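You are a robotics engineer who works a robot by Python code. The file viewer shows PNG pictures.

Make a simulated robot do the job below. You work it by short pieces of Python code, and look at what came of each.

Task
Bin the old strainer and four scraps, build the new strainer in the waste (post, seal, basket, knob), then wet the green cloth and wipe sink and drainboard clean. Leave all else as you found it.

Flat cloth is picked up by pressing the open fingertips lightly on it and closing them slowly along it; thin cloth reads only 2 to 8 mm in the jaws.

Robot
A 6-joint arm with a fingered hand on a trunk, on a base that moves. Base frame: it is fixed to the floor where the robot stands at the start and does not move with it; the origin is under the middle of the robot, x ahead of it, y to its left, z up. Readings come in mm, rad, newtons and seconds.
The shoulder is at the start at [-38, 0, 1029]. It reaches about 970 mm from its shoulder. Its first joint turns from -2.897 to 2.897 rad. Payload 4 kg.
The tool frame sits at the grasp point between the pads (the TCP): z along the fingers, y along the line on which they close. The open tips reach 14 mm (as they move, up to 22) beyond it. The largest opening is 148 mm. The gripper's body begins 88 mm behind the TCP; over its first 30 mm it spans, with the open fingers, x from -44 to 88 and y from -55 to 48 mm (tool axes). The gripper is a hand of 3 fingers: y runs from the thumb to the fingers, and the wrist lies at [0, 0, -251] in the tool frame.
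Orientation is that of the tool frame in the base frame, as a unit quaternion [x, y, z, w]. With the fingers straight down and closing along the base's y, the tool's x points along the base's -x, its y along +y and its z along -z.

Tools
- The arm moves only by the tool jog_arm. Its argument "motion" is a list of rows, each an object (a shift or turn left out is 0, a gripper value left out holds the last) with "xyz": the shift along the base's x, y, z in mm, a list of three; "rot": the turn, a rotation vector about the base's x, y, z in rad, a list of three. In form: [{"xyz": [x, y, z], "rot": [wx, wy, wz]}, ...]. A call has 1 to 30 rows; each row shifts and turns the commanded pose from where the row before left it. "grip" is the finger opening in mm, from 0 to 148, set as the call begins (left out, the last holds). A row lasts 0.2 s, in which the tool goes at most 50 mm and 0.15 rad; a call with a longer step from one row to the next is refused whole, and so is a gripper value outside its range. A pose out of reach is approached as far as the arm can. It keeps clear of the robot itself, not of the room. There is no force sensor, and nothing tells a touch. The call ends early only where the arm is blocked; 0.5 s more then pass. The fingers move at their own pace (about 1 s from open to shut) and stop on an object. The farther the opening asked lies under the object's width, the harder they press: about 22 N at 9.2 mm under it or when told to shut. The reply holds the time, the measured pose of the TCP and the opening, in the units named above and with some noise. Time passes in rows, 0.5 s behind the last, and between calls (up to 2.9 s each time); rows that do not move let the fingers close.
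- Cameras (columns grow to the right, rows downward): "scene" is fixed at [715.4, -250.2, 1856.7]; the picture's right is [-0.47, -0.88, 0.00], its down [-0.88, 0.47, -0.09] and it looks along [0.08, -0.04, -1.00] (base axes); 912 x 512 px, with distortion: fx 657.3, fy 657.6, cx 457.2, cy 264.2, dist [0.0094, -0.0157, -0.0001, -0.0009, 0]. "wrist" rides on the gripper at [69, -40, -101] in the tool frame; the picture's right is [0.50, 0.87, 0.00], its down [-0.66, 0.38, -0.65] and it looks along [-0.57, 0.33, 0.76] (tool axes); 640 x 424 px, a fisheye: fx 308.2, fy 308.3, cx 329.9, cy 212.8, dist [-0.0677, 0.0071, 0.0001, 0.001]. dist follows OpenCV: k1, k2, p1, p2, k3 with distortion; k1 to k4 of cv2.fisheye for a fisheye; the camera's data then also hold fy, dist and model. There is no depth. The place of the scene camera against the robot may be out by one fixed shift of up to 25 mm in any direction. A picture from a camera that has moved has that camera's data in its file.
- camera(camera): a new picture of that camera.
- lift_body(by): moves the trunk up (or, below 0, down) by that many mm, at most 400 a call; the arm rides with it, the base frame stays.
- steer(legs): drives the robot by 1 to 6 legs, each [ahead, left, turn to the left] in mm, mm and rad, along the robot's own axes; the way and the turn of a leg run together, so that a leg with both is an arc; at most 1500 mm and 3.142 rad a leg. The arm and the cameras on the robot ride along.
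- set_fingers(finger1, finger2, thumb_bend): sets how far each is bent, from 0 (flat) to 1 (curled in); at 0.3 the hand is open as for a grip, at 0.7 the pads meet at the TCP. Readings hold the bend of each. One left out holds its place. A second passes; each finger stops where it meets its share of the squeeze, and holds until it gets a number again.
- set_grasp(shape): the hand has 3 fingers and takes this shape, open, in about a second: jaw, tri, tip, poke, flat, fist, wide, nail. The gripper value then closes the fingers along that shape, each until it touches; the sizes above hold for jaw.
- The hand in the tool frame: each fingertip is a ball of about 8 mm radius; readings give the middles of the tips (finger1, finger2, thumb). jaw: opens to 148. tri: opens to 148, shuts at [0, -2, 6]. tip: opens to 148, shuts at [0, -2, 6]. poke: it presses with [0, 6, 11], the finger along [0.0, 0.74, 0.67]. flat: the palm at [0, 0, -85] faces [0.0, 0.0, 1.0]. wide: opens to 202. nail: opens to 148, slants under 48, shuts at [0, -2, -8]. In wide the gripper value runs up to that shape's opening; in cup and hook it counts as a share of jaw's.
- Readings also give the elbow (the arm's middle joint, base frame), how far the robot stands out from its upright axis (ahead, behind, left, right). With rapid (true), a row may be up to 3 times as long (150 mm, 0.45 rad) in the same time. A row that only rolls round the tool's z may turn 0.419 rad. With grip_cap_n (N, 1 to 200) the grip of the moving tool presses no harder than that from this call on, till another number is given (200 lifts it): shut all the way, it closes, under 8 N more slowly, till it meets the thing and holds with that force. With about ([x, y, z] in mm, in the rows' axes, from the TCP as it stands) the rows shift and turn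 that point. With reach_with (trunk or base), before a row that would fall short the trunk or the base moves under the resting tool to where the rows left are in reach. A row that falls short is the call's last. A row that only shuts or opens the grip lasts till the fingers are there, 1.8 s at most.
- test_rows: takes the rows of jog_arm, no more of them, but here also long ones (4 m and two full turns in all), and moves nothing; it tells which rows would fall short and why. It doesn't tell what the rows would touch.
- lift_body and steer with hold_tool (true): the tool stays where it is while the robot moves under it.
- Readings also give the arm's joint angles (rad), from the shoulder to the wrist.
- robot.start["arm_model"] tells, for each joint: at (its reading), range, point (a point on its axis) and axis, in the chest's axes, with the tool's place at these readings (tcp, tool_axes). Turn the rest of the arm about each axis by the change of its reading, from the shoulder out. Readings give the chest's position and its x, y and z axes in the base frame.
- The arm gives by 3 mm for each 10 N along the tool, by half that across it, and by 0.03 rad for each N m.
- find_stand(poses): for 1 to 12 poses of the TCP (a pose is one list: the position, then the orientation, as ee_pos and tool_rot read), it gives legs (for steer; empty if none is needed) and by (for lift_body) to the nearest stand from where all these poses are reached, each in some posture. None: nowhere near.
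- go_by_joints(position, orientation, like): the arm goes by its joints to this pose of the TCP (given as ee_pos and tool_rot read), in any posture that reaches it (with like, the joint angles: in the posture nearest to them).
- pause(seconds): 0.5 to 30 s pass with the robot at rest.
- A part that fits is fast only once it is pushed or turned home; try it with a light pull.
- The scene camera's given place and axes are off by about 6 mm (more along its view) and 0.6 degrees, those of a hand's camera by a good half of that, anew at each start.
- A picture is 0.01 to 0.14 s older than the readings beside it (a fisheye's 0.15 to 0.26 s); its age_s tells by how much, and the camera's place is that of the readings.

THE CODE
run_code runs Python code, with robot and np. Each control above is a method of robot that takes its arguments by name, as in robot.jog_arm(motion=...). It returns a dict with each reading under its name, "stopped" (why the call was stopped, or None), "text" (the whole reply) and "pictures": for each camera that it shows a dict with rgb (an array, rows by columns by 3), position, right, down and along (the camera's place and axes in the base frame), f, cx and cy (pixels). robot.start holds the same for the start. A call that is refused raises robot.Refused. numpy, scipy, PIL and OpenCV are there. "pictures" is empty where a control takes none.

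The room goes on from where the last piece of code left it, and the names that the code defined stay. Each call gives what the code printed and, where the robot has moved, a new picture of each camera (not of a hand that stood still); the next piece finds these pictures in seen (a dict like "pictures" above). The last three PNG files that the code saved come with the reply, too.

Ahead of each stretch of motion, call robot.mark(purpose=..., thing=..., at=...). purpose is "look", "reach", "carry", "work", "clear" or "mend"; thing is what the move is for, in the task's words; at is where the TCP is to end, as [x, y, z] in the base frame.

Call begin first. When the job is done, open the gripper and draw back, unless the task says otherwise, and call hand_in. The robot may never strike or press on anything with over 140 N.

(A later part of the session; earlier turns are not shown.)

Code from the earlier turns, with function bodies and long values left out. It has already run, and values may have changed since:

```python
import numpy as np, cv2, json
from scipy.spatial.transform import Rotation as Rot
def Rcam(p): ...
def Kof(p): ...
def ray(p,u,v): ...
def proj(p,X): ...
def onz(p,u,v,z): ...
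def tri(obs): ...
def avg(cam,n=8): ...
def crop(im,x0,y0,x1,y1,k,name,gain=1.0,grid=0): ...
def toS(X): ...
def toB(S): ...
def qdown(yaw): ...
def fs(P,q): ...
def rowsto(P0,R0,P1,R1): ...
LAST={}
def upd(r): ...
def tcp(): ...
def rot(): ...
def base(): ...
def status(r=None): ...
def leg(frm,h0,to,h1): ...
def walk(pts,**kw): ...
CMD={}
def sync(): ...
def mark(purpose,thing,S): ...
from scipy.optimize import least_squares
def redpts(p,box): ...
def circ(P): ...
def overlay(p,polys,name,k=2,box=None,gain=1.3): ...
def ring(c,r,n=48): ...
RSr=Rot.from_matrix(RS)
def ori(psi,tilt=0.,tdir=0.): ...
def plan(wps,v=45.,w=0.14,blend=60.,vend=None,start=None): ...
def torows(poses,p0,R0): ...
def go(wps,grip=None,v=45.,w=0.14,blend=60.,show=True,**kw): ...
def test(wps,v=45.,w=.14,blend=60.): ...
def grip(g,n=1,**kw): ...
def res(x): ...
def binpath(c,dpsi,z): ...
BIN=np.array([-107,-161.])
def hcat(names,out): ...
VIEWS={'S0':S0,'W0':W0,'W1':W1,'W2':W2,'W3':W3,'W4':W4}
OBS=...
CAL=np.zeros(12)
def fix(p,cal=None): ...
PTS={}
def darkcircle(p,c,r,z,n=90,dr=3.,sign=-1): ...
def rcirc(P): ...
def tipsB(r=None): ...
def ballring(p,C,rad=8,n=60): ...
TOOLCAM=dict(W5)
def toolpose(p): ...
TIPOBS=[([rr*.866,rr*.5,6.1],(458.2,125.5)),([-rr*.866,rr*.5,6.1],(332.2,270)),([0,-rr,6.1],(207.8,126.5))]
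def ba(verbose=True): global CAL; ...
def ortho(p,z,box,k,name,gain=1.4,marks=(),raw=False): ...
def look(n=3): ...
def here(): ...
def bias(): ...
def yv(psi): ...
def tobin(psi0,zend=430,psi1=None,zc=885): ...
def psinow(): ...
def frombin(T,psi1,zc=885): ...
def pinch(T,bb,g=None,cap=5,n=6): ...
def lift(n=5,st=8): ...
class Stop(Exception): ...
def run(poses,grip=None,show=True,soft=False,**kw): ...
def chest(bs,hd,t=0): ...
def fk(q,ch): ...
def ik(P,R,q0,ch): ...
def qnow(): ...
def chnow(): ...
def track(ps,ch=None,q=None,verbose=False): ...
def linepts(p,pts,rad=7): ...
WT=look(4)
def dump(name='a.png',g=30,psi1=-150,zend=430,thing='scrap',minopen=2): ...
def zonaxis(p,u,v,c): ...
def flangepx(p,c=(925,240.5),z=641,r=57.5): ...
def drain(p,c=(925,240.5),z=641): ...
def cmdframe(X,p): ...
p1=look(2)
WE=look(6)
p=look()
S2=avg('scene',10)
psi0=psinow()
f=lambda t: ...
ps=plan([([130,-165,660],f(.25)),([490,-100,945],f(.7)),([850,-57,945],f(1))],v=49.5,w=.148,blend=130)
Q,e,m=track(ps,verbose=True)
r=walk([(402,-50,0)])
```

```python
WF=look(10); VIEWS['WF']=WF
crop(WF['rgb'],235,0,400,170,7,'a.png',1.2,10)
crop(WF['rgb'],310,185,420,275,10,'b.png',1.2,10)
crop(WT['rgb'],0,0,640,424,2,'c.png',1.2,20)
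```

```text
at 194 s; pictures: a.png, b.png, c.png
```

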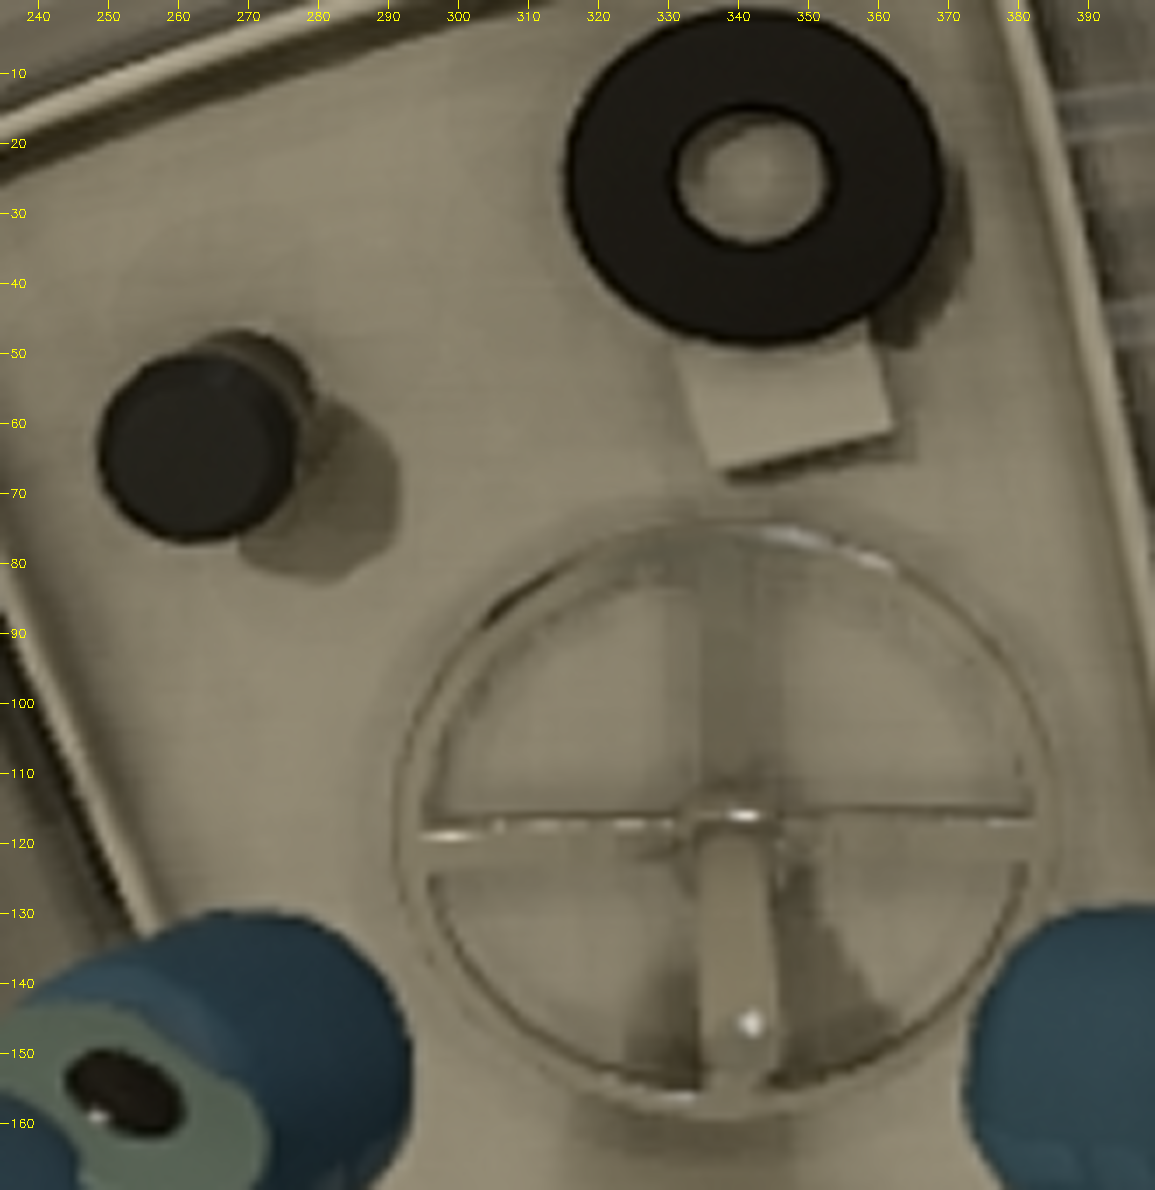

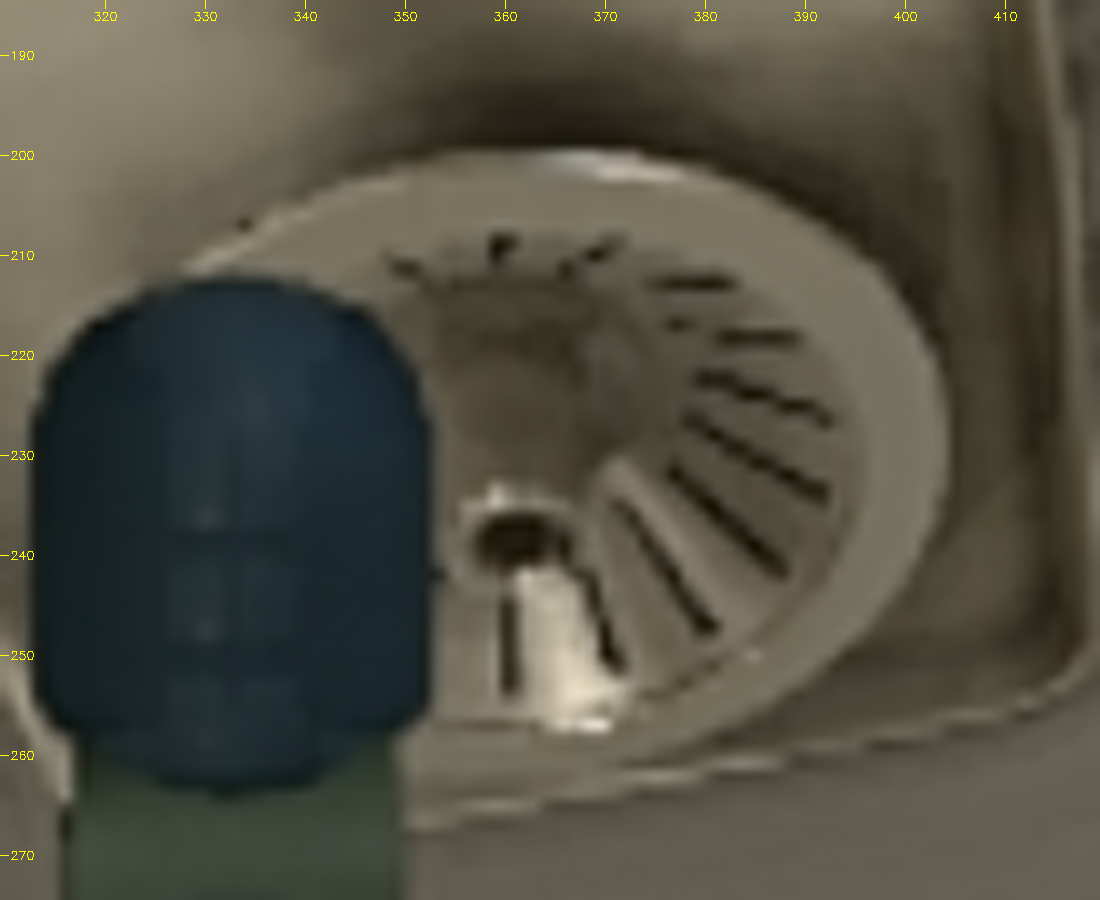

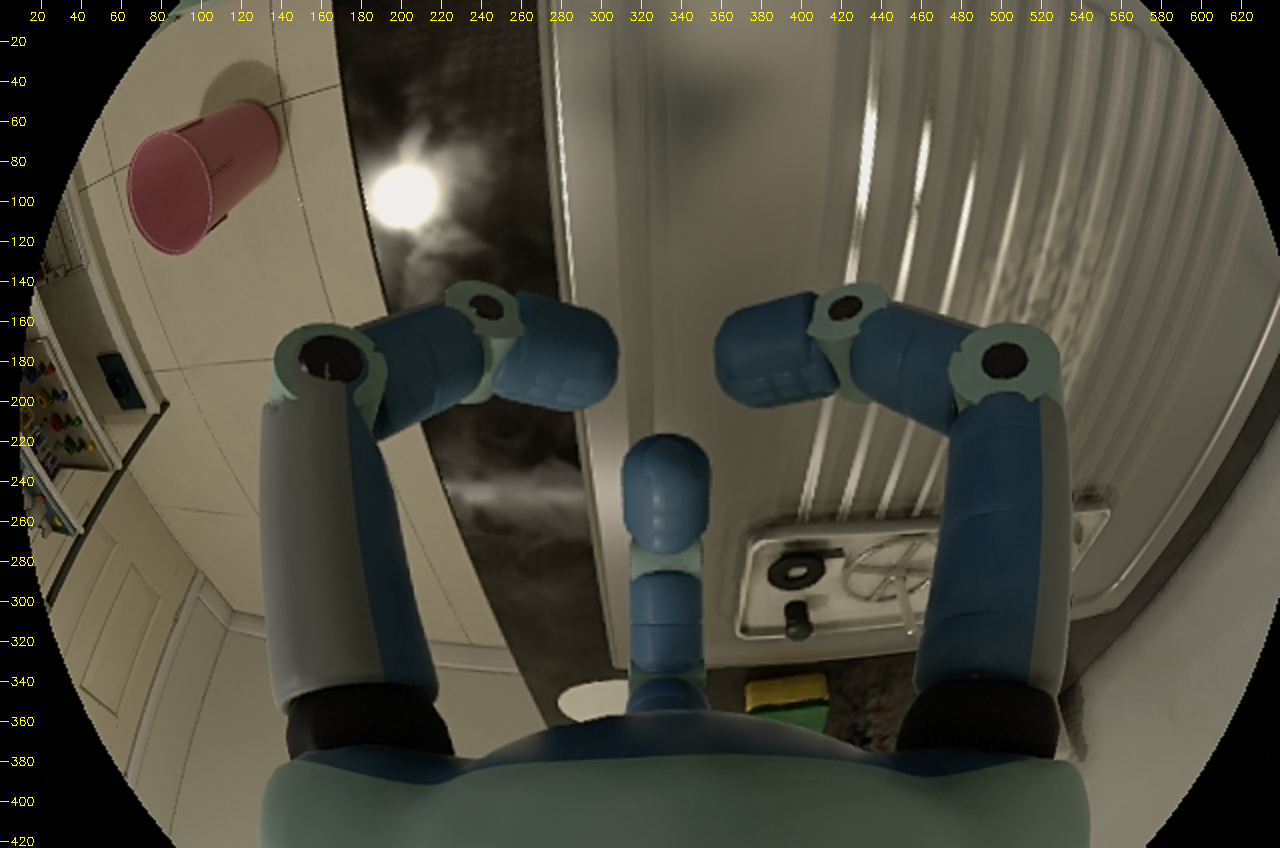

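```python
crop(WT['rgb'],365,255,475,325,12,'a.png',1.2,10)
OBS['seal']['WF']=(342.2,24.7); OBS['seal']['WT']=(397,284.5,1.)
OBS['knobtop']={'S0':(731.3,271.9),'WF':(262.2,63.6),'WT':(398.5,314,1.)}
OBS['posttop']={'S0':(712,231.8,1.),'WF':(340.5,148,1.5),'WT':(454.5,315,1.5)}
OBS['postring']={'S0':(700,235.7),'WF':(338.3,117.5,1.)}
OBS['sleeve']={'S0':(702.4,164.3),'WF':(361.5,238.3)}
OBS['block1']={'S0':(687,262.3),'WF':(362,61)}; OBS['block2']={'S0':(698.8,261.7),'WF':(336.8,66.8)}
ba(['seal','knobtop','posttop','postring','sleeve','block1','block2','flange','FR','rib1'])
```

```text
FR [ 696.7 -443.3  833.3] sd [1.2 1.4 2.1] {'S0': 0.2, 'W0': 0.4, 'W1': 0.4}
seal [ 810.9 -305.5  839.4] sd [0.8 0.7 1.9] {'S0': 0.4, 'W0': 0.5, 'W1': 0.6, 'WF': 0.6, 'WT': 4.1}
knobtop [ 821.4 -363.1  843.2] sd [0.8 1.2 2.6] {'S0': 0.3, 'WF': 0.4, 'WT': 4.1}
posttop [ 883.3 -326.5  874.1] sd [1.3 1.4 2.6] {'S0': 1.4, 'WF': 0.4, 'WT': 3.0}
flange [925.1 240.9 640.5] sd [0.7 0.6 1.4] {'S0': 0.1, 'W4': 0.2, 'W5': 0.0, 'W6': 0.3}
rib1 [813.5  10.2 834.2] sd [0.9 1.4 1.8] {'S0': 0.8, 'W4': 0.4}
postring [ 881.6 -326.4  827.8] sd [1.1 1.3 3.3] {'S0': 0.2, 'WF': 0.2}
sleeve [ 989.1 -332.8  850.8] sd [1.4 1.2 2.1] {'S0': 0.7, 'WF': 0.4}
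block1 [ 840.3 -299.1  834.9] sd [1.  0.8 2.9] {'S0': 0.4, 'WF': 0.2}
block2 [ 840.1 -316.9  836.3] sd [0.9 0.9 3.3] {'S0': 0.3, 'WF': 0.1}
CAL [ -2.8 -19.4  17.   -6.3   8.6   3.2  -0.8   5.6   2.6   8.5  -0.9   5.1] sd [4.7 5.7 1.8 5.  3.9 2.1 0.5 0.9 0.9 3.2 1.9 1.9] tips [array([-1.3, -3. ]), array([-0.1, -2.4]), array([-0.6, -3.7])]
at 194 s; pictures: a.png
```

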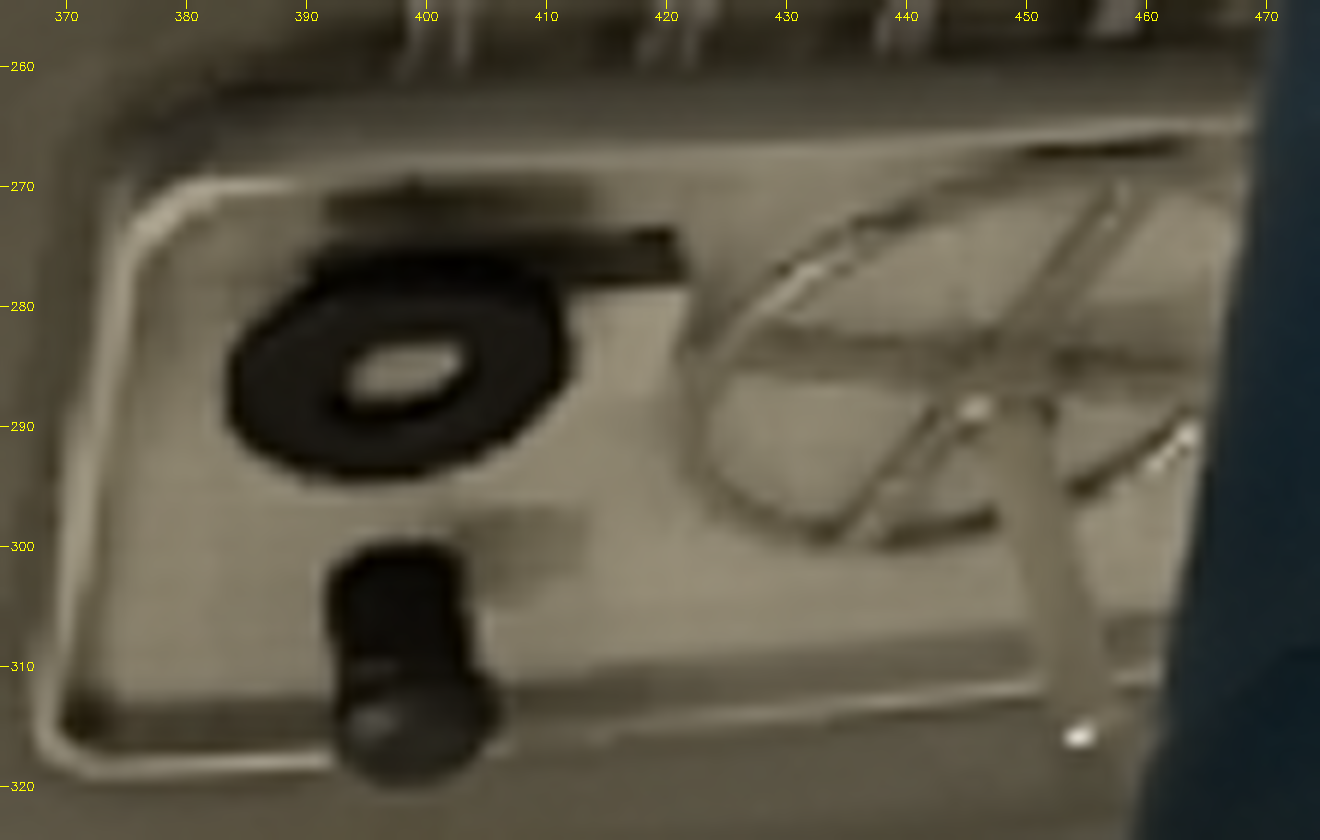

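```python
for n in OBS: OBS[n].pop('WT',None)
import inspect
def ba(verbose=True):
    global CAL
    names=[n for n in OBS if len(OBS[n])>1]; vs=[v for v in VIEWS if v[0]=='W' and any(v in OBS[n] for n in names)]
    X0=np.array([tri([(fix(VIEWS[v]),*uv[:2]) for v,uv in OBS[n].items()])[0] for n in names])
    def f(x,ret=False):
        cal=x[:12];X=x[12:12+3*len(names)].reshape(-1,3);dv=x[12+3*len(names):].reshape(-1,6)
        F={v:fix(p,cal) for v,p in VIEWS.items() if v[0]=='S' or v in vs}
        for v,d in zip(vs,dv): F[v]=fix(F[v],np.r_[np.zeros(6),d])
        out=[];det={}
        for n,Xi in zip(names,X):
            for v,uv in OBS[n].items():
                e=(proj(F[v],Xi)[0]-uv[:2]); det[n,v]=e; out+=list(e/(uv[2] if len(uv)>2 else .5))
        T=fix(TOOLCAM,cal)
        for i,(C,uv) in enumerate(TIPOBS):
            e=proj(T,C)[0]-uv; det['tip',i]=e; out+=list(e/[1.,1.5])
        out+=list(cal/np.array([15,15,18,8,8,8,2.5,2.5,2.5,4.5,4.5,4.5]))+list((dv/np.array([1.2,1.2,1.2,2.5,2.5,2.5])).ravel())
        return det if ret else np.array(out)
    s=least_squares(f,np.r_[CAL,X0.ravel(),np.zeros(6*len(vs))],loss='soft_l1',f_scale=2)
    CAL=s.x[:12]; det=f(s.x,True); C=np.linalg.inv(s.jac.T@s.jac); sd=np.sqrt(np.diag(C))
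    for i,(n,Xi) in enumerate(zip(names,s.x[12:12+3*len(names)].reshape(-1,3))):
        PTS[n]=toS(Xi)
        if verbose is True or (verbose and n in verbose): print(n,PTS[n],'sd',sd[12+3*i:15+3*i],{v:round(float(np.linalg.norm(e)),1) for (m,v),e in det.items() if m==n})
    if verbose: print('CAL',CAL,'sd',sd[:12],'tips',[det['tip',i] for i in range(3)])
ba(['seal','knobtop','posttop','postring','sleeve','block1','block2','flange','FR','rib1'])
c=PTS['postring']
for z in (830,834,838):
    P=toS([onz(fix(WF),*q,z) for q in [(291,120),(385.3,117),(339,73.8),(338,159.3),(303,87),(362,79.5),(303,146),(375,143)]]); print(z,circ(P))
print('top',zonaxis(WF,340.7,149,c),zonaxis(WF,340.7,155.5,c))
print('sieve',zonaxis(S2,355.2,247,PTS['flange']))
X,n,sd=drain(WE); print('WE drain',X,n,sd)
for q in [(322,88),(341.3,89)]: print([toS(onz(fix(WE),*q,z)) for z in (X[2]-30,X[2]-40)])
print([toS(onz(fix(S2),*q,z)) for q in [(350.3,242),(348.3,249),(355.2,247)] for z in (605,)])
```

```text
FR [ 695.2 -442.2  835.9] sd [1.5 1.8 2.6] {'S0': 0.2, 'W0': 0.2, 'W1': 0.2}
seal [ 809.  -305.4  843.2] sd [1.3 1.2 2.3] {'S0': 0.2, 'W0': 0.1, 'W1': 0.3, 'WF': 0.0}
knobtop [ 819.5 -361.8  846.6] sd [1.3 2.3 6.4] {'S0': 0.2, 'WF': 0.1}
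posttop [ 878.9 -325.6  879.5] sd [1.9 1.9 3.9] {'S0': 0.3, 'WF': 0.3}
flange [924.8 240.2 638.8] sd [1.  1.1 1.7] {'S0': 0.1, 'W4': 0.1, 'W5': 0.0, 'W6': 0.1}
rib1 [811.5   9.2 833.3] sd [1.2 1.5 2.1] {'S0': 0.5, 'W4': 0.3}
postring [ 879.4 -326.   830.3] sd [1.5 1.6 3.3] {'S0': 0.0, 'WF': 0.1}
sleeve [ 986.7 -332.4  852.1] sd [1.6 1.6 2.1] {'S0': 0.1, 'WF': 0.1}
block1 [ 838.5 -299.1  836.9] sd [1.3 1.2 2.8] {'S0': 0.3, 'WF': 0.1}
block2 [ 838.2 -316.6  838.9] sd [1.3 1.3 3.2] {'S0': 0.2, 'WF': 0.1}
CAL [ -1.6 -12.   17.3  -0.7   8.3   3.4  -0.8   3.5   2.    3.2  -1.8   2.4] sd [5.1 5.6 2.6 5.  4.2 2.7 0.5 0.6 0.7 3.5 3.  2.6] tips [array([-0.7,  1.2]), array([ 0.1, -0.4]), array([ 0.1, -0.2])]
830 (array([ 879.7, -327.3]), np.float64(35.98234932758586), np.float64(0.23606530503722944))
834 (array([ 878., -327.]), np.float64(35.310348940090535), np.float64(0.23165658855757834))
838 (array([ 876.4, -326.6]), np.float64(34.63834855261495), np.float64(0.22724787207798355))
top (np.float64(879.0994396563445), np.float64(0.6172796182923646)) (np.float64(887.0532166790508), np.float64(0.8396668027088614))
sieve (np.float64(609.4798128260497), np.float64(0.5028702139662952))
WE drain [923.9 239.9 645.3] 107 0.11260890386031919
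[array([910.7, 244.8, 615.3]), array([912.7, 242.4, 605.3])]
[array([920.5, 253.5, 615.3]), array([923. , 251.6, 605.3])]
[array([935.8, 249.2, 605. ]), array([922.8, 253.6, 605. ]), array([925.7, 240.4, 605. ])]
at 194 s; pictures: none, as the robot has not moved
```

```python
T=cmdframe(np.array([879.2,-326,874.]),WF); print(T)
mark('reach','post',T)
ps=plan([(T+[0,0,28],ori(-45),25),(T,None,10)],blend=15); ps+=ps[-1:]
run(ps,grip=24)
p1=look(3);crop(p1['rgb'],230,60,440,280,5,'a.png',1.3,10)
```

```text
[ 878.8 -326.3  875.4]
t 195.9 stop None tcpS [ 879.6 -326.   874.7] psi -45.1 zaxis [    4.    -1. -1000.] open 23.9 baseS [399.3 -50.2] h 0.1 q [0.511, 0.559, 0.0, 1.426, 0.108, 0.993, -1.346]
   err [ 0.8  0.3 -0.7] rows 7
at 196 s; pictures: scene, wrist, a.png
```

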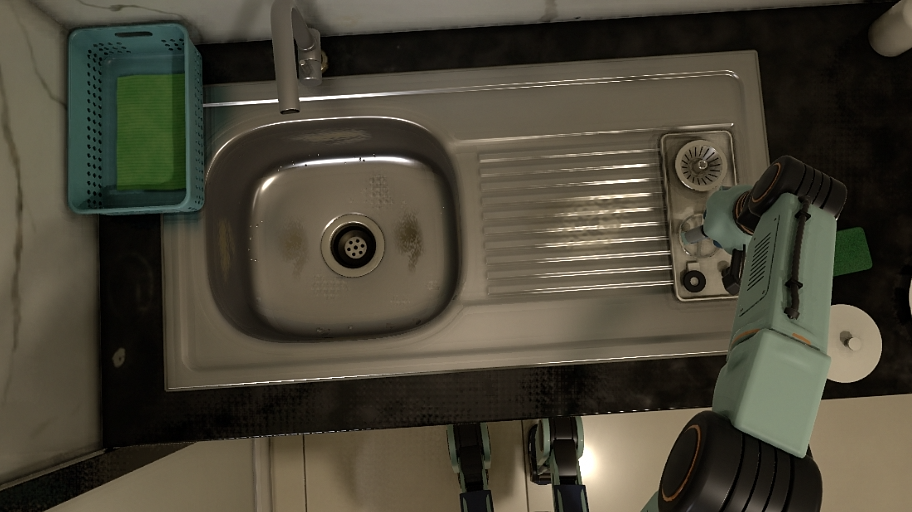

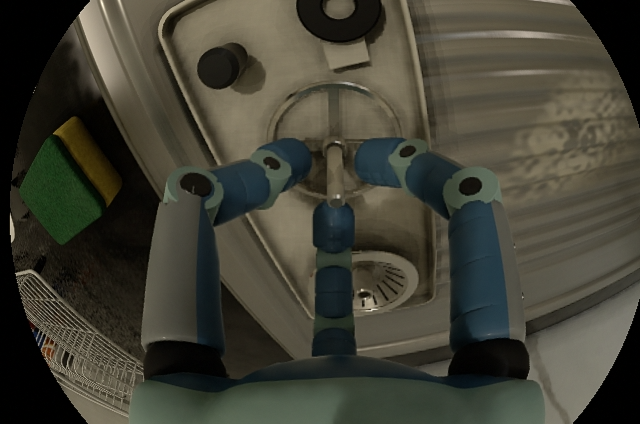

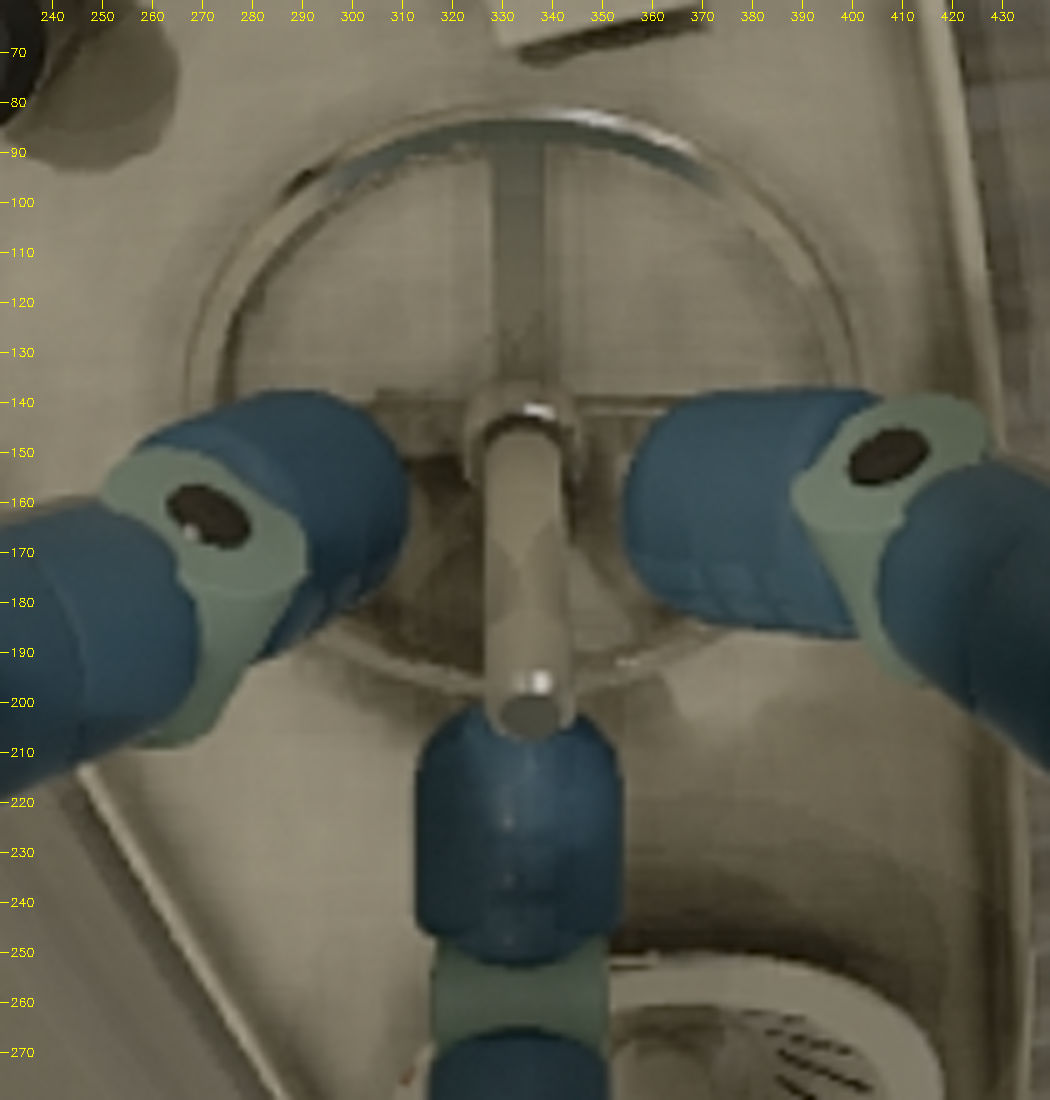

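```python
WG=look(8); VIEWS['WG']=WG
crop(WG['rgb'],185,0,395,110,6,'a.png',1.6,10); crop(WG['rgb'],330,240,430,320,10,'b.png',1.2,10)
OBS['posttop']={'WG':(335.5,202.7),'WF':(340.6,151.5,1.5),'S0':(712.3,231.7,1.)}
OBS['sleeve']['WG']=(363.5,294,1.)
ba(['posttop','postring','sleeve'])
c=PTS['posttop']
for z in (830,834): print(z,circ(toS([onz(fix(WG),*q,z) for q in [(266.8,138),(401.7,135),(335,80.2),(287,95.5),(382,97),(330,198.7),(370,189)]])))
print('collar top',zonaxis(WG,334.3,149,c),'tool',toS(toolpose(WG)[0]))
grip(0,n=2,grip_cap_n=18)
mark('carry','post',[925,240,700])
p=toS(CMD['p'])
run([(toB(p+[0,0,z]),CMD['R']) for z in (6,16,30,46,58,60)]); print(LAST['opening'],LAST['fingertips'])
p1=look(3);crop(p1['rgb'],230,60,440,280,5,'c.png',1.3,10)
```

```text
posttop [ 879.5 -325.1  882.3] sd [1.8 1.6 3.1] {'WG': 0.0, 'WF': 1.4, 'S0': 0.8}
postring [ 879.6 -325.6  831. ] sd [1.4 1.5 3.2] {'S0': 0.0, 'WF': 0.1}
sleeve [ 986.6 -331.9  853.3] sd [1.5 1.4 1.8] {'S0': 0.2, 'WF': 0.2, 'WG': 0.5}
CAL [ -1.7 -12.   17.6  -0.6   8.4   3.1  -0.8   3.4   2.    2.8  -1.8   1.9] sd [5.1 5.6 2.4 5.  4.2 2.5 0.5 0.6 0.7 3.5 2.8 2.5] tips [array([-0.7,  1.3]), array([ 0.1, -0.5]), array([ 0.1, -0.3])]
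830 (array([ 882. , -325.4]), np.float64(36.81831131140066), np.float64(0.2603558524319686))
834 (array([ 879.9, -324.9]), np.float64(35.81461676761061), np.float64(0.25325835829870297))
collar top (np.float64(839.5288454795027), np.float64(0.3080678096118432)) tool [ 879.8 -325.7  875. ]
open 4.5 [[8.4, 5.6, 5.6], [-3.7, 2.6, 3.8], [-0.4, -10.2, 4.7]] [0.69, 0.72, 0.68] None
t 198.9 stop None tcpS [ 878.7 -325.8  934.8] psi -45.1 zaxis [    2.    -2. -1000.] open 4.1 baseS [399.3 -50.2] h 0.1 q [0.522, 0.489, 0.0, 1.367, 0.101, 1.122, -1.34]
   err [-0.1  0.5 -0.6] rows 6
4.1 [[8.5, 4.5, 6.2], [-3.7, 2.6, 3.8], [-0.4, -10.2, 4.7]]
at 199 s; pictures: scene, wrist, a.png, b.png, c.png
```

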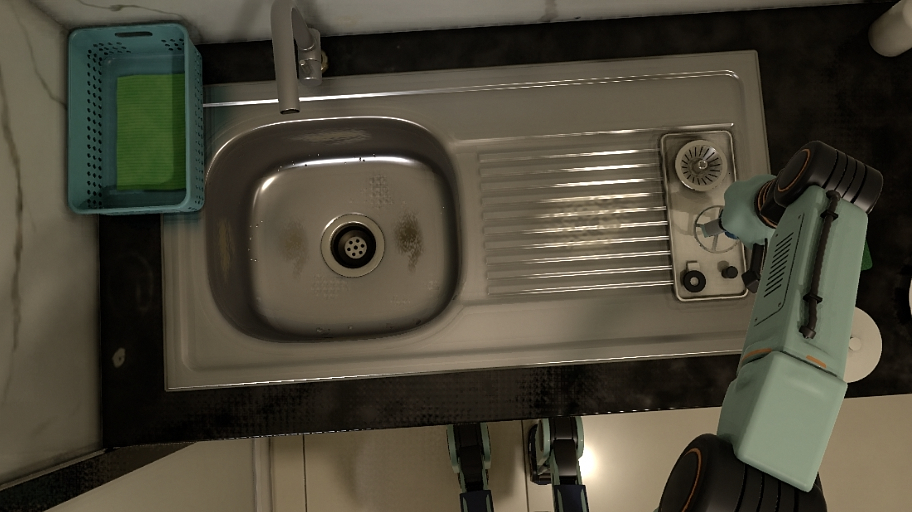

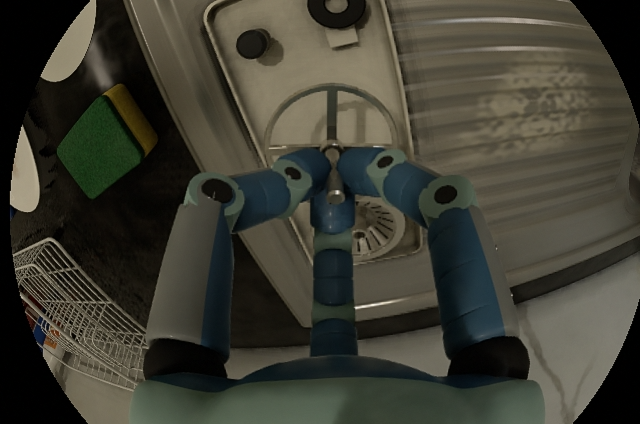

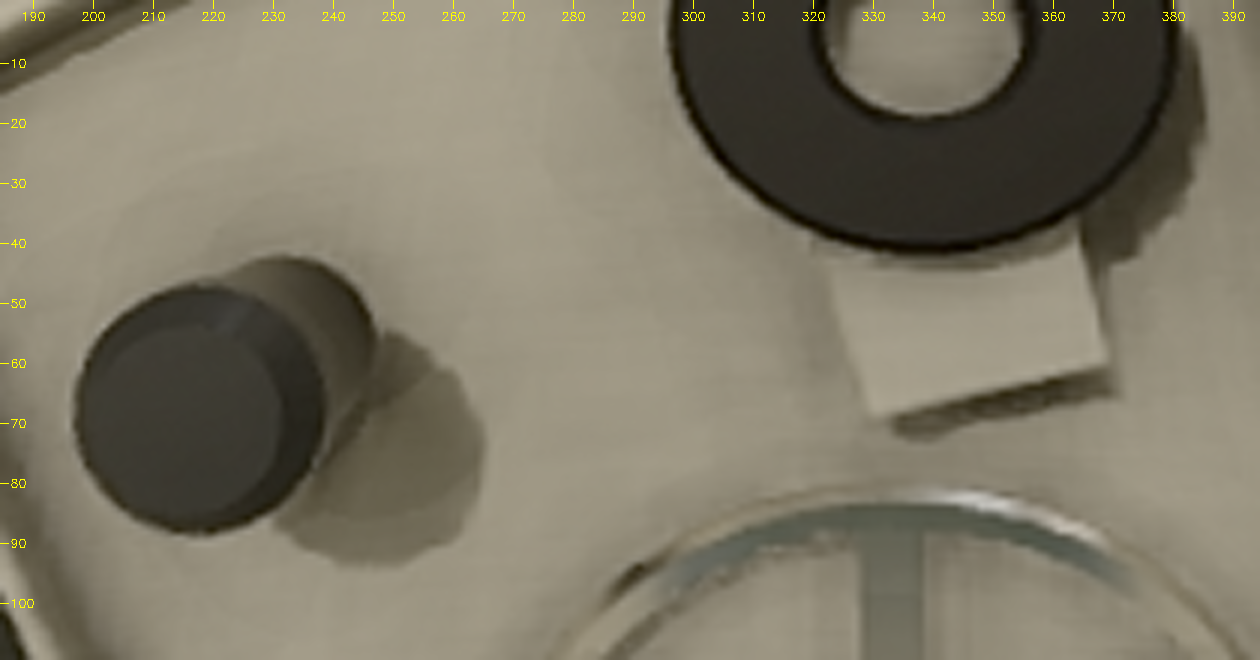

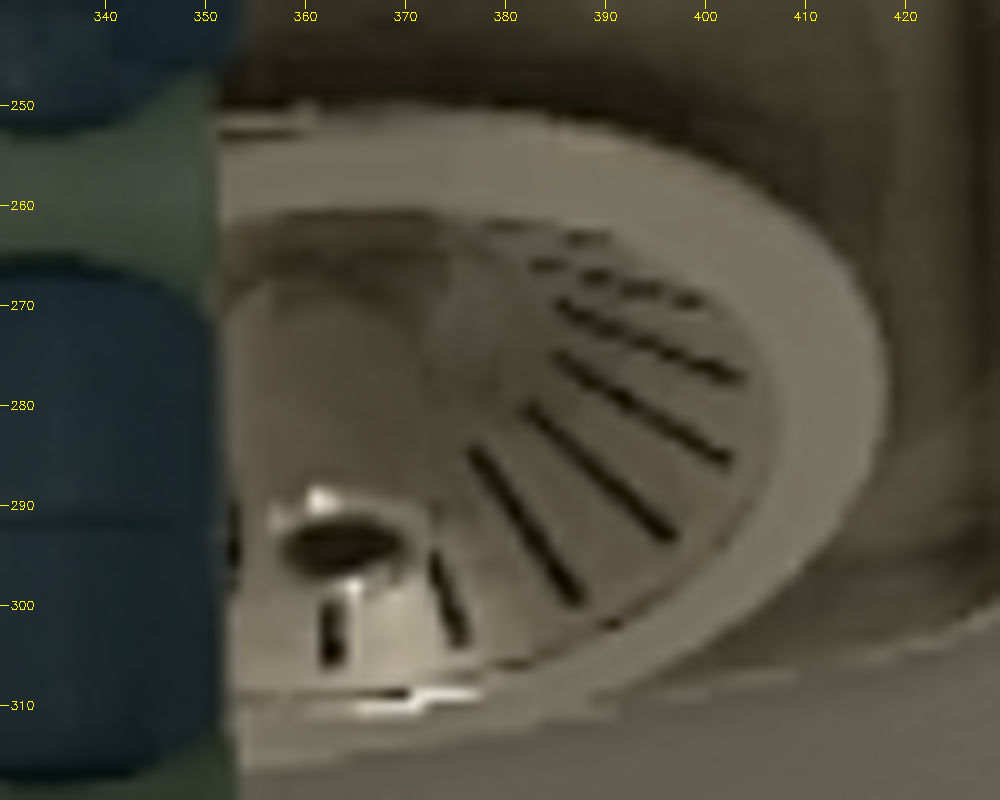

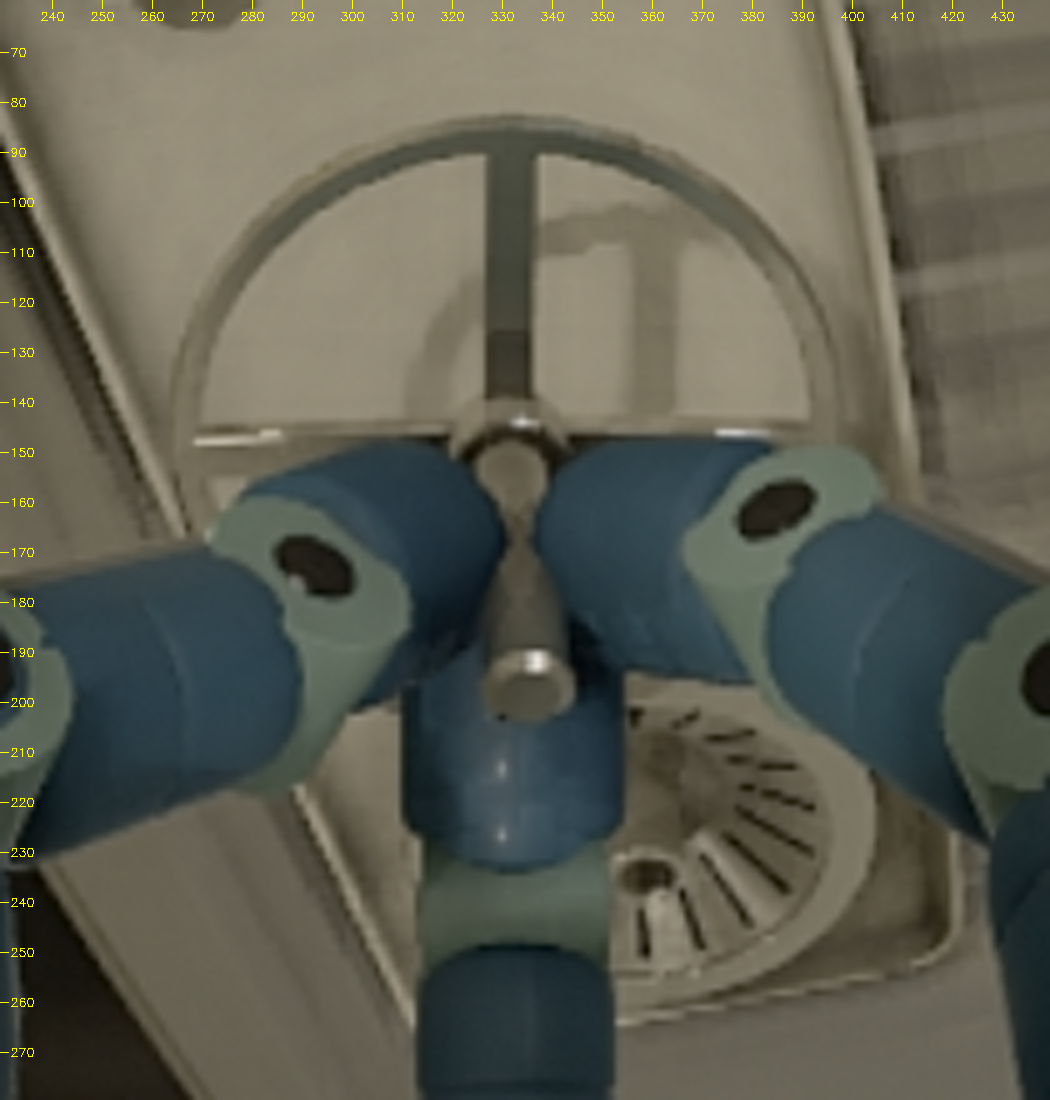

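```python
def todrain(zend,psi=-30,zc=925,c=(923.5,240.3)):
    return [([905,170,zc],ori(psi)),([c[0],c[1],800],ori(psi)),([c[0],c[1],zend],ori(psi),35)]
ps=plan(todrain(705),v=48,blend=90); ps+=ps[-1:]; Q,e,m=track(ps,verbose=True); print([toS(q[0]).round().tolist() for q in ps[7:]])
run(ps)
WH=look(6); X,n,sd=drain(WH); print(X,n,sd,'cmd',cmdframe(X,WH))
crop(WH['rgb'],215,20,450,240,5,'a.png',1.5,10)
```

```text
rows 18 err 0.0 margin [2.38, 1.12, 0.96, 2.75, 0.9, 1.69] maxstep [0.1, 0.1, 0.08, 0.02, 0.05, 0.08] end [-0.47, 0.94, 1.2, -0.11, 0.84, -0.5]
[[898.0, 30.0, 928.0], [900.0, 78.0, 927.0], [903.0, 125.0, 924.0], [907.0, 168.0, 905.0], [913.0, 200.0, 871.0], [919.0, 223.0, 831.0], [923.0, 237.0, 789.0], [923.0, 240.0, 755.0], [924.0, 240.0, 721.0], [924.0, 240.0, 705.0], [924.0, 240.0, 705.0]]
t 203.0 stop None tcpS [924.  241.  704.1] psi -29.9 zaxis [    0.     0. -1000.] open 4.2 baseS [399.3 -50.2] h 0.1 q [-0.475, 0.948, 0.0, 1.189, -0.117, 0.841, -0.501]
   err [ 0.5  0.7 -0.9] rows 18
[923.4 241.4 642.8] 118 0.0951498714902463 cmd [922.5 238.9 643.9]
at 203 s; pictures: scene, wrist, a.png
```

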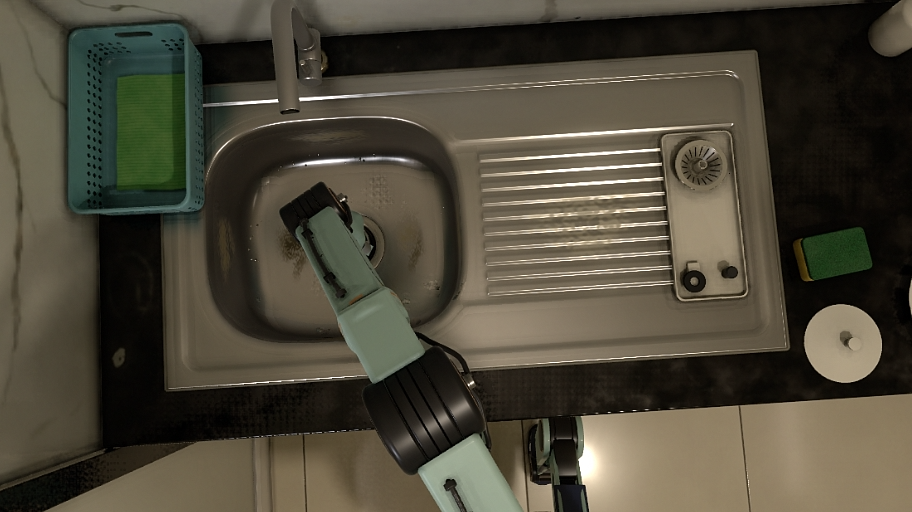

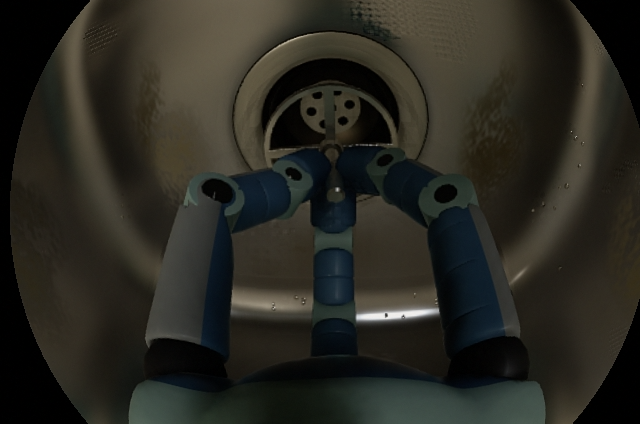

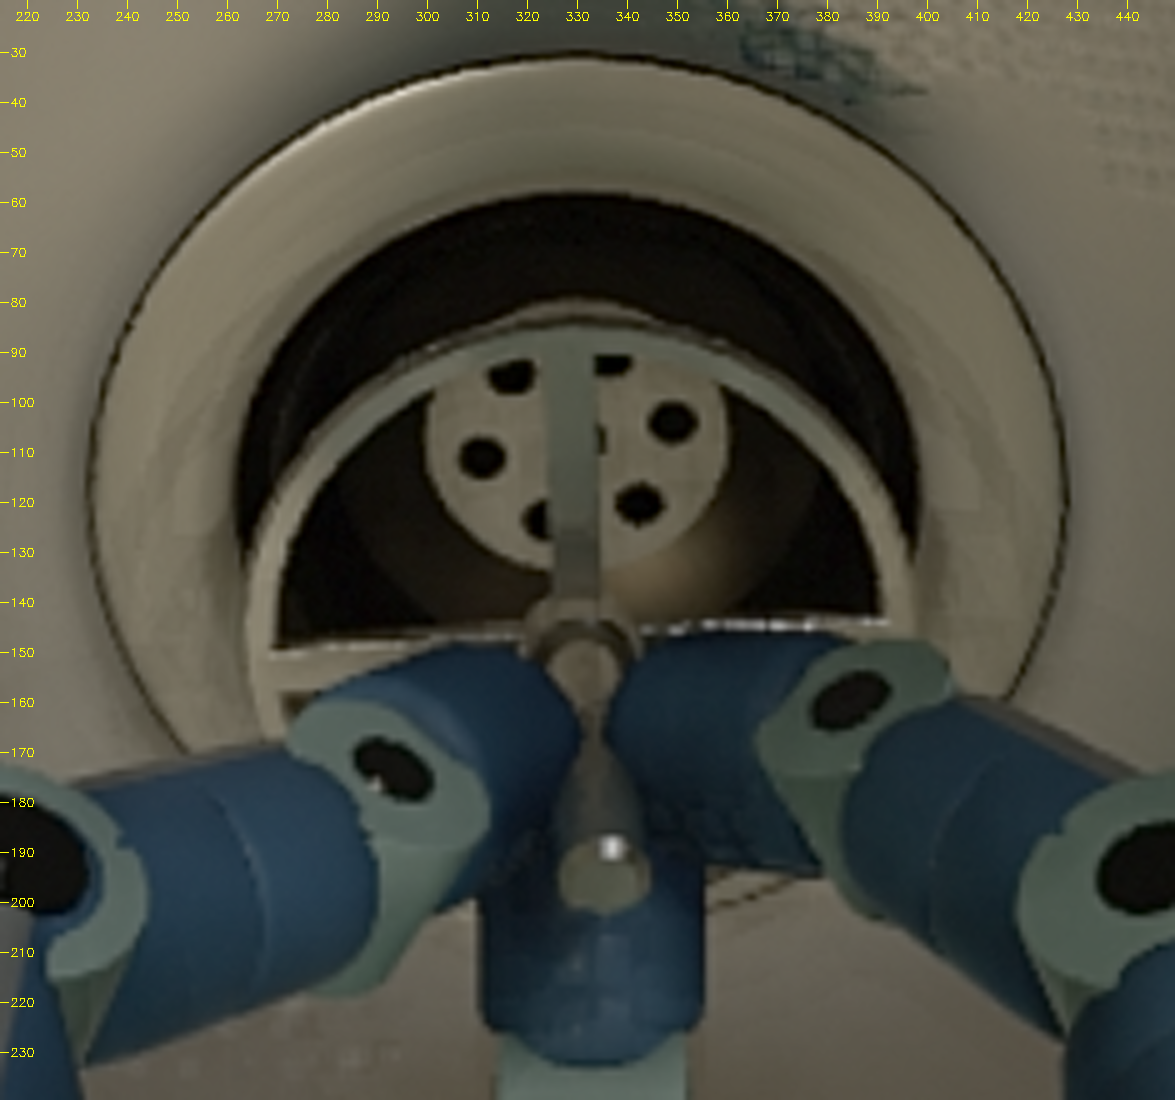

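```python
def axisfit(p,rings,pts,x0):
    "rings: (h,R,[px]); pts: (h,px); axis origin x[:3] (S frame), lean x[3:5]"
    F=fix(p); o=toS(F['position'])
    def f(x):
        n=np.array([x[3],x[4],1.]);n/=np.linalg.norm(n);out=[]
        for h,R,px in rings:
            C=x[:3]+h*n
            for q in px:
                d=toS(ray(F,*q));X=o+d*np.dot(C-o,n)/np.dot(d,n);out.append(np.linalg.norm(X-C)-R)
        for h,q in pts:
            C=x[:3]+h*n;d=toS(ray(F,*q));e=np.cross(C-o,d);out+=list(e)
        return out
    s=least_squares(f,x0);return s.x,np.round(s.fun,1)
ringpx=[(263.3,150),(264.5,133),(272,114),(287,97),(305,86.5),(331,81.5),(357,86),(377,97.5),(391,116),(397.3,135),(397.7,145)]
x,e=axisfit(WH,[(0,35.8,ringpx)],[(5.5,(331.3,151.5)),(48.3,(335.5,195.3))],[924,240,663,0,0])
tp=toS(toolpose(WH)[0]); print('ring rel tool',x[:3]-tp,'lean deg',np.degrees(x[3:]),e)
# inner edge of flange and sieve
for z in (640,636,632): print(z,circ(toS([onz(fix(WH),*q,z) for q in [(261.5,120),(265,97),(282,73),(305,61.5),(330,57.8),(358,62),(380,75),(394,96),(398.5,120)]])))
print('sieve',zonaxis(WH,330,107.3,X))
```

```text
ring rel tool [  1.6  -0.7 -40.9] lean deg [-6.  2.] [ 0.2 -0.1 -0.1 -0.1 -0.  -0.   0.1  0.2 -0.1  0.  -0.  -0.1  0.1 -0.
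 -0.  -0.  -0. ]
640 (array([922. , 241.4]), np.float64(40.720038614596575), np.float64(0.36923324263413587))
636 (array([923.7, 241.4]), np.float64(41.70285274727082), np.float64(0.3781450133852308))
632 (array([925.5, 241.4]), np.float64(42.68566687993082), np.float64(0.3870567841364272))
sieve (np.float64(609.6739665897761), np.float64(0.02497505476810074))
at 203 s; pictures: none, as the robot has not moved
```

```python
def leveled(R,lean):
    n=np.array([lean[0],lean[1],1.]);n/=np.linalg.norm(n); ax=np.cross(n,[0,0,1.]); Q=Rot.from_rotvec(ax/np.linalg.norm(ax)*np.arccos(n[2]))
    return RSr*Q*RSr.inv()*R,Q
DR=cmdframe(X,WH)
R1,Q=leveled(CMD['R'],x[3:]); rel=Q.apply(x[:3]-tp)
T=np.array([DR[0]-rel[0],DR[1]-rel[1],668.]); print(T,rel)
mark('carry','post',T)
ps=plan([(T+[0,0,24],R1,8),(T,R1,7)],w=.06,blend=4); ps+=ps[-1:]
run(ps)
WI=look(5); X,n,sd=drain(WI); print(X,n,sd,'cmd',cmdframe(X,WI),LAST['fingertips'])
crop(WI['rgb'],200,40,470,280,5,'a.png',1.7,10)
```

```text
[925.1 238.2 668. ] [ -2.7   0.7 -40.9]
t 205.1 stop None tcpS [925.6 238.8 668.8] psi -29.8 zaxis [-104.   35. -994.] open 3.3 baseS [399.3 -50.2] h 0.1 q [-0.436, 1.07, 0.0, 1.037, -0.005, 0.942, -0.611]
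   err [0.4 0.5 0.8] rows 8
[923.  240.1 641.5] 137 0.10390745006697277 cmd [922.5 239.8 641.7] [[7.8, 5.3, 5.2], [-4.2, 2.0, 3.4], [0.2, -9.1, 5.4]]
at 205 s; pictures: scene, wrist, a.png
```

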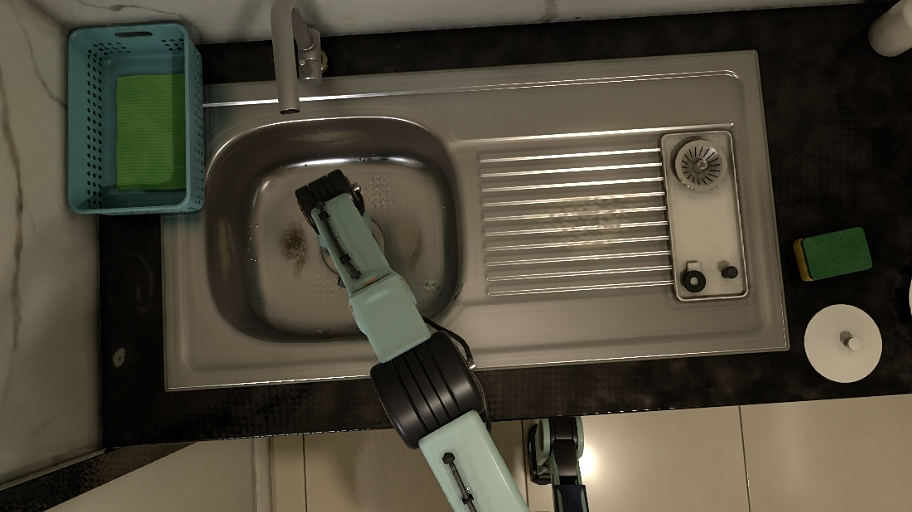

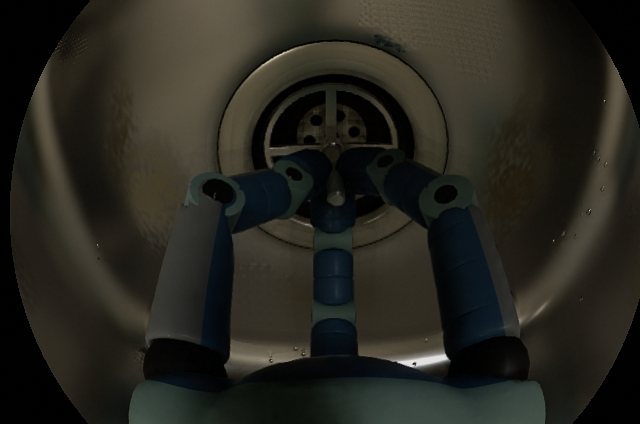

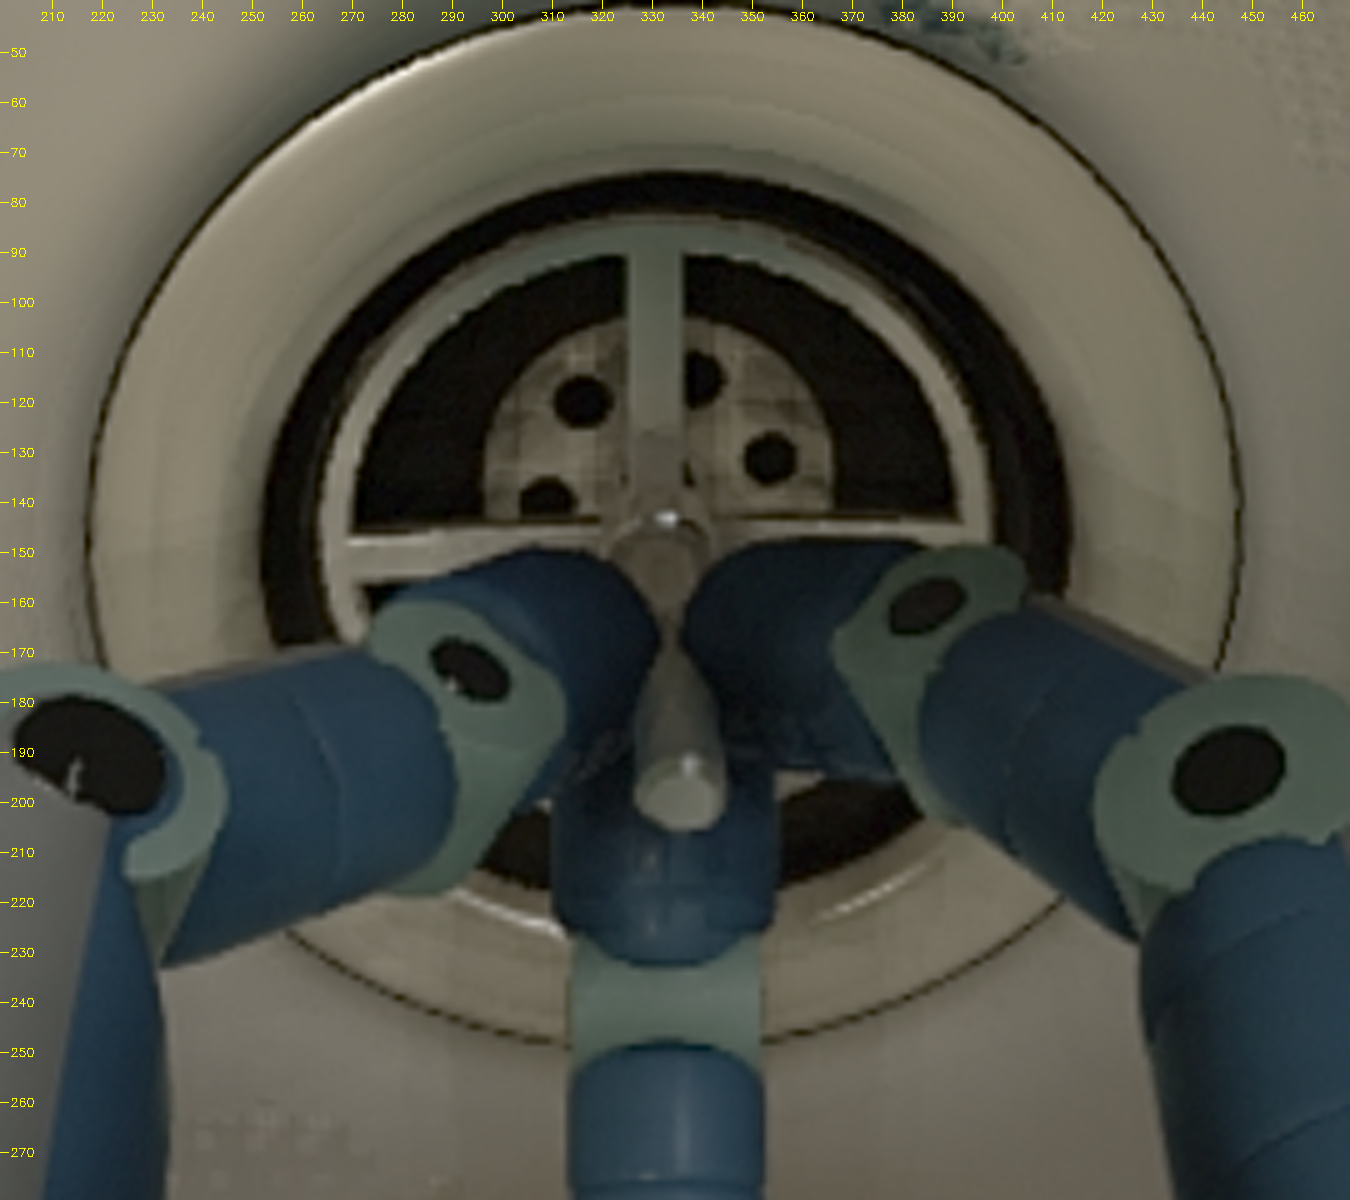

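```python
p=toS(CMD['p'])
def relh():
    q=look(2); X,n,sd=drain(q); return toS(toolpose(q)[0])-X,q
print(relh()[0])
run([(toB(p+[0,.8,z]),CMD['R']) for z in (-3,-6,-9,-11,-11)])
h,q=relh(); print(h,LAST['fingertips']); crop(q['rgb'],200,40,470,280,5,'a.png',1.7,10)
```

```text
[ 2.6 -1.5 26.3]
t 206.6 stop None tcpS [927.5 240.4 658.5] psi -29.8 zaxis [-100.   35. -994.] open 4.2 baseS [399.3 -50.2] h 0.1 q [-0.436, 1.093, 0.0, 1.016, -0.005, 0.937, -0.611]
   err [2.3 1.4 1.5] rows 5
[ 4.4  0.4 17.3] [[7.9, 7.6, 6.0], [-3.9, 2.9, 5.0], [0.6, -8.0, 3.6]]
at 207 s; pictures: scene, wrist, a.png
```

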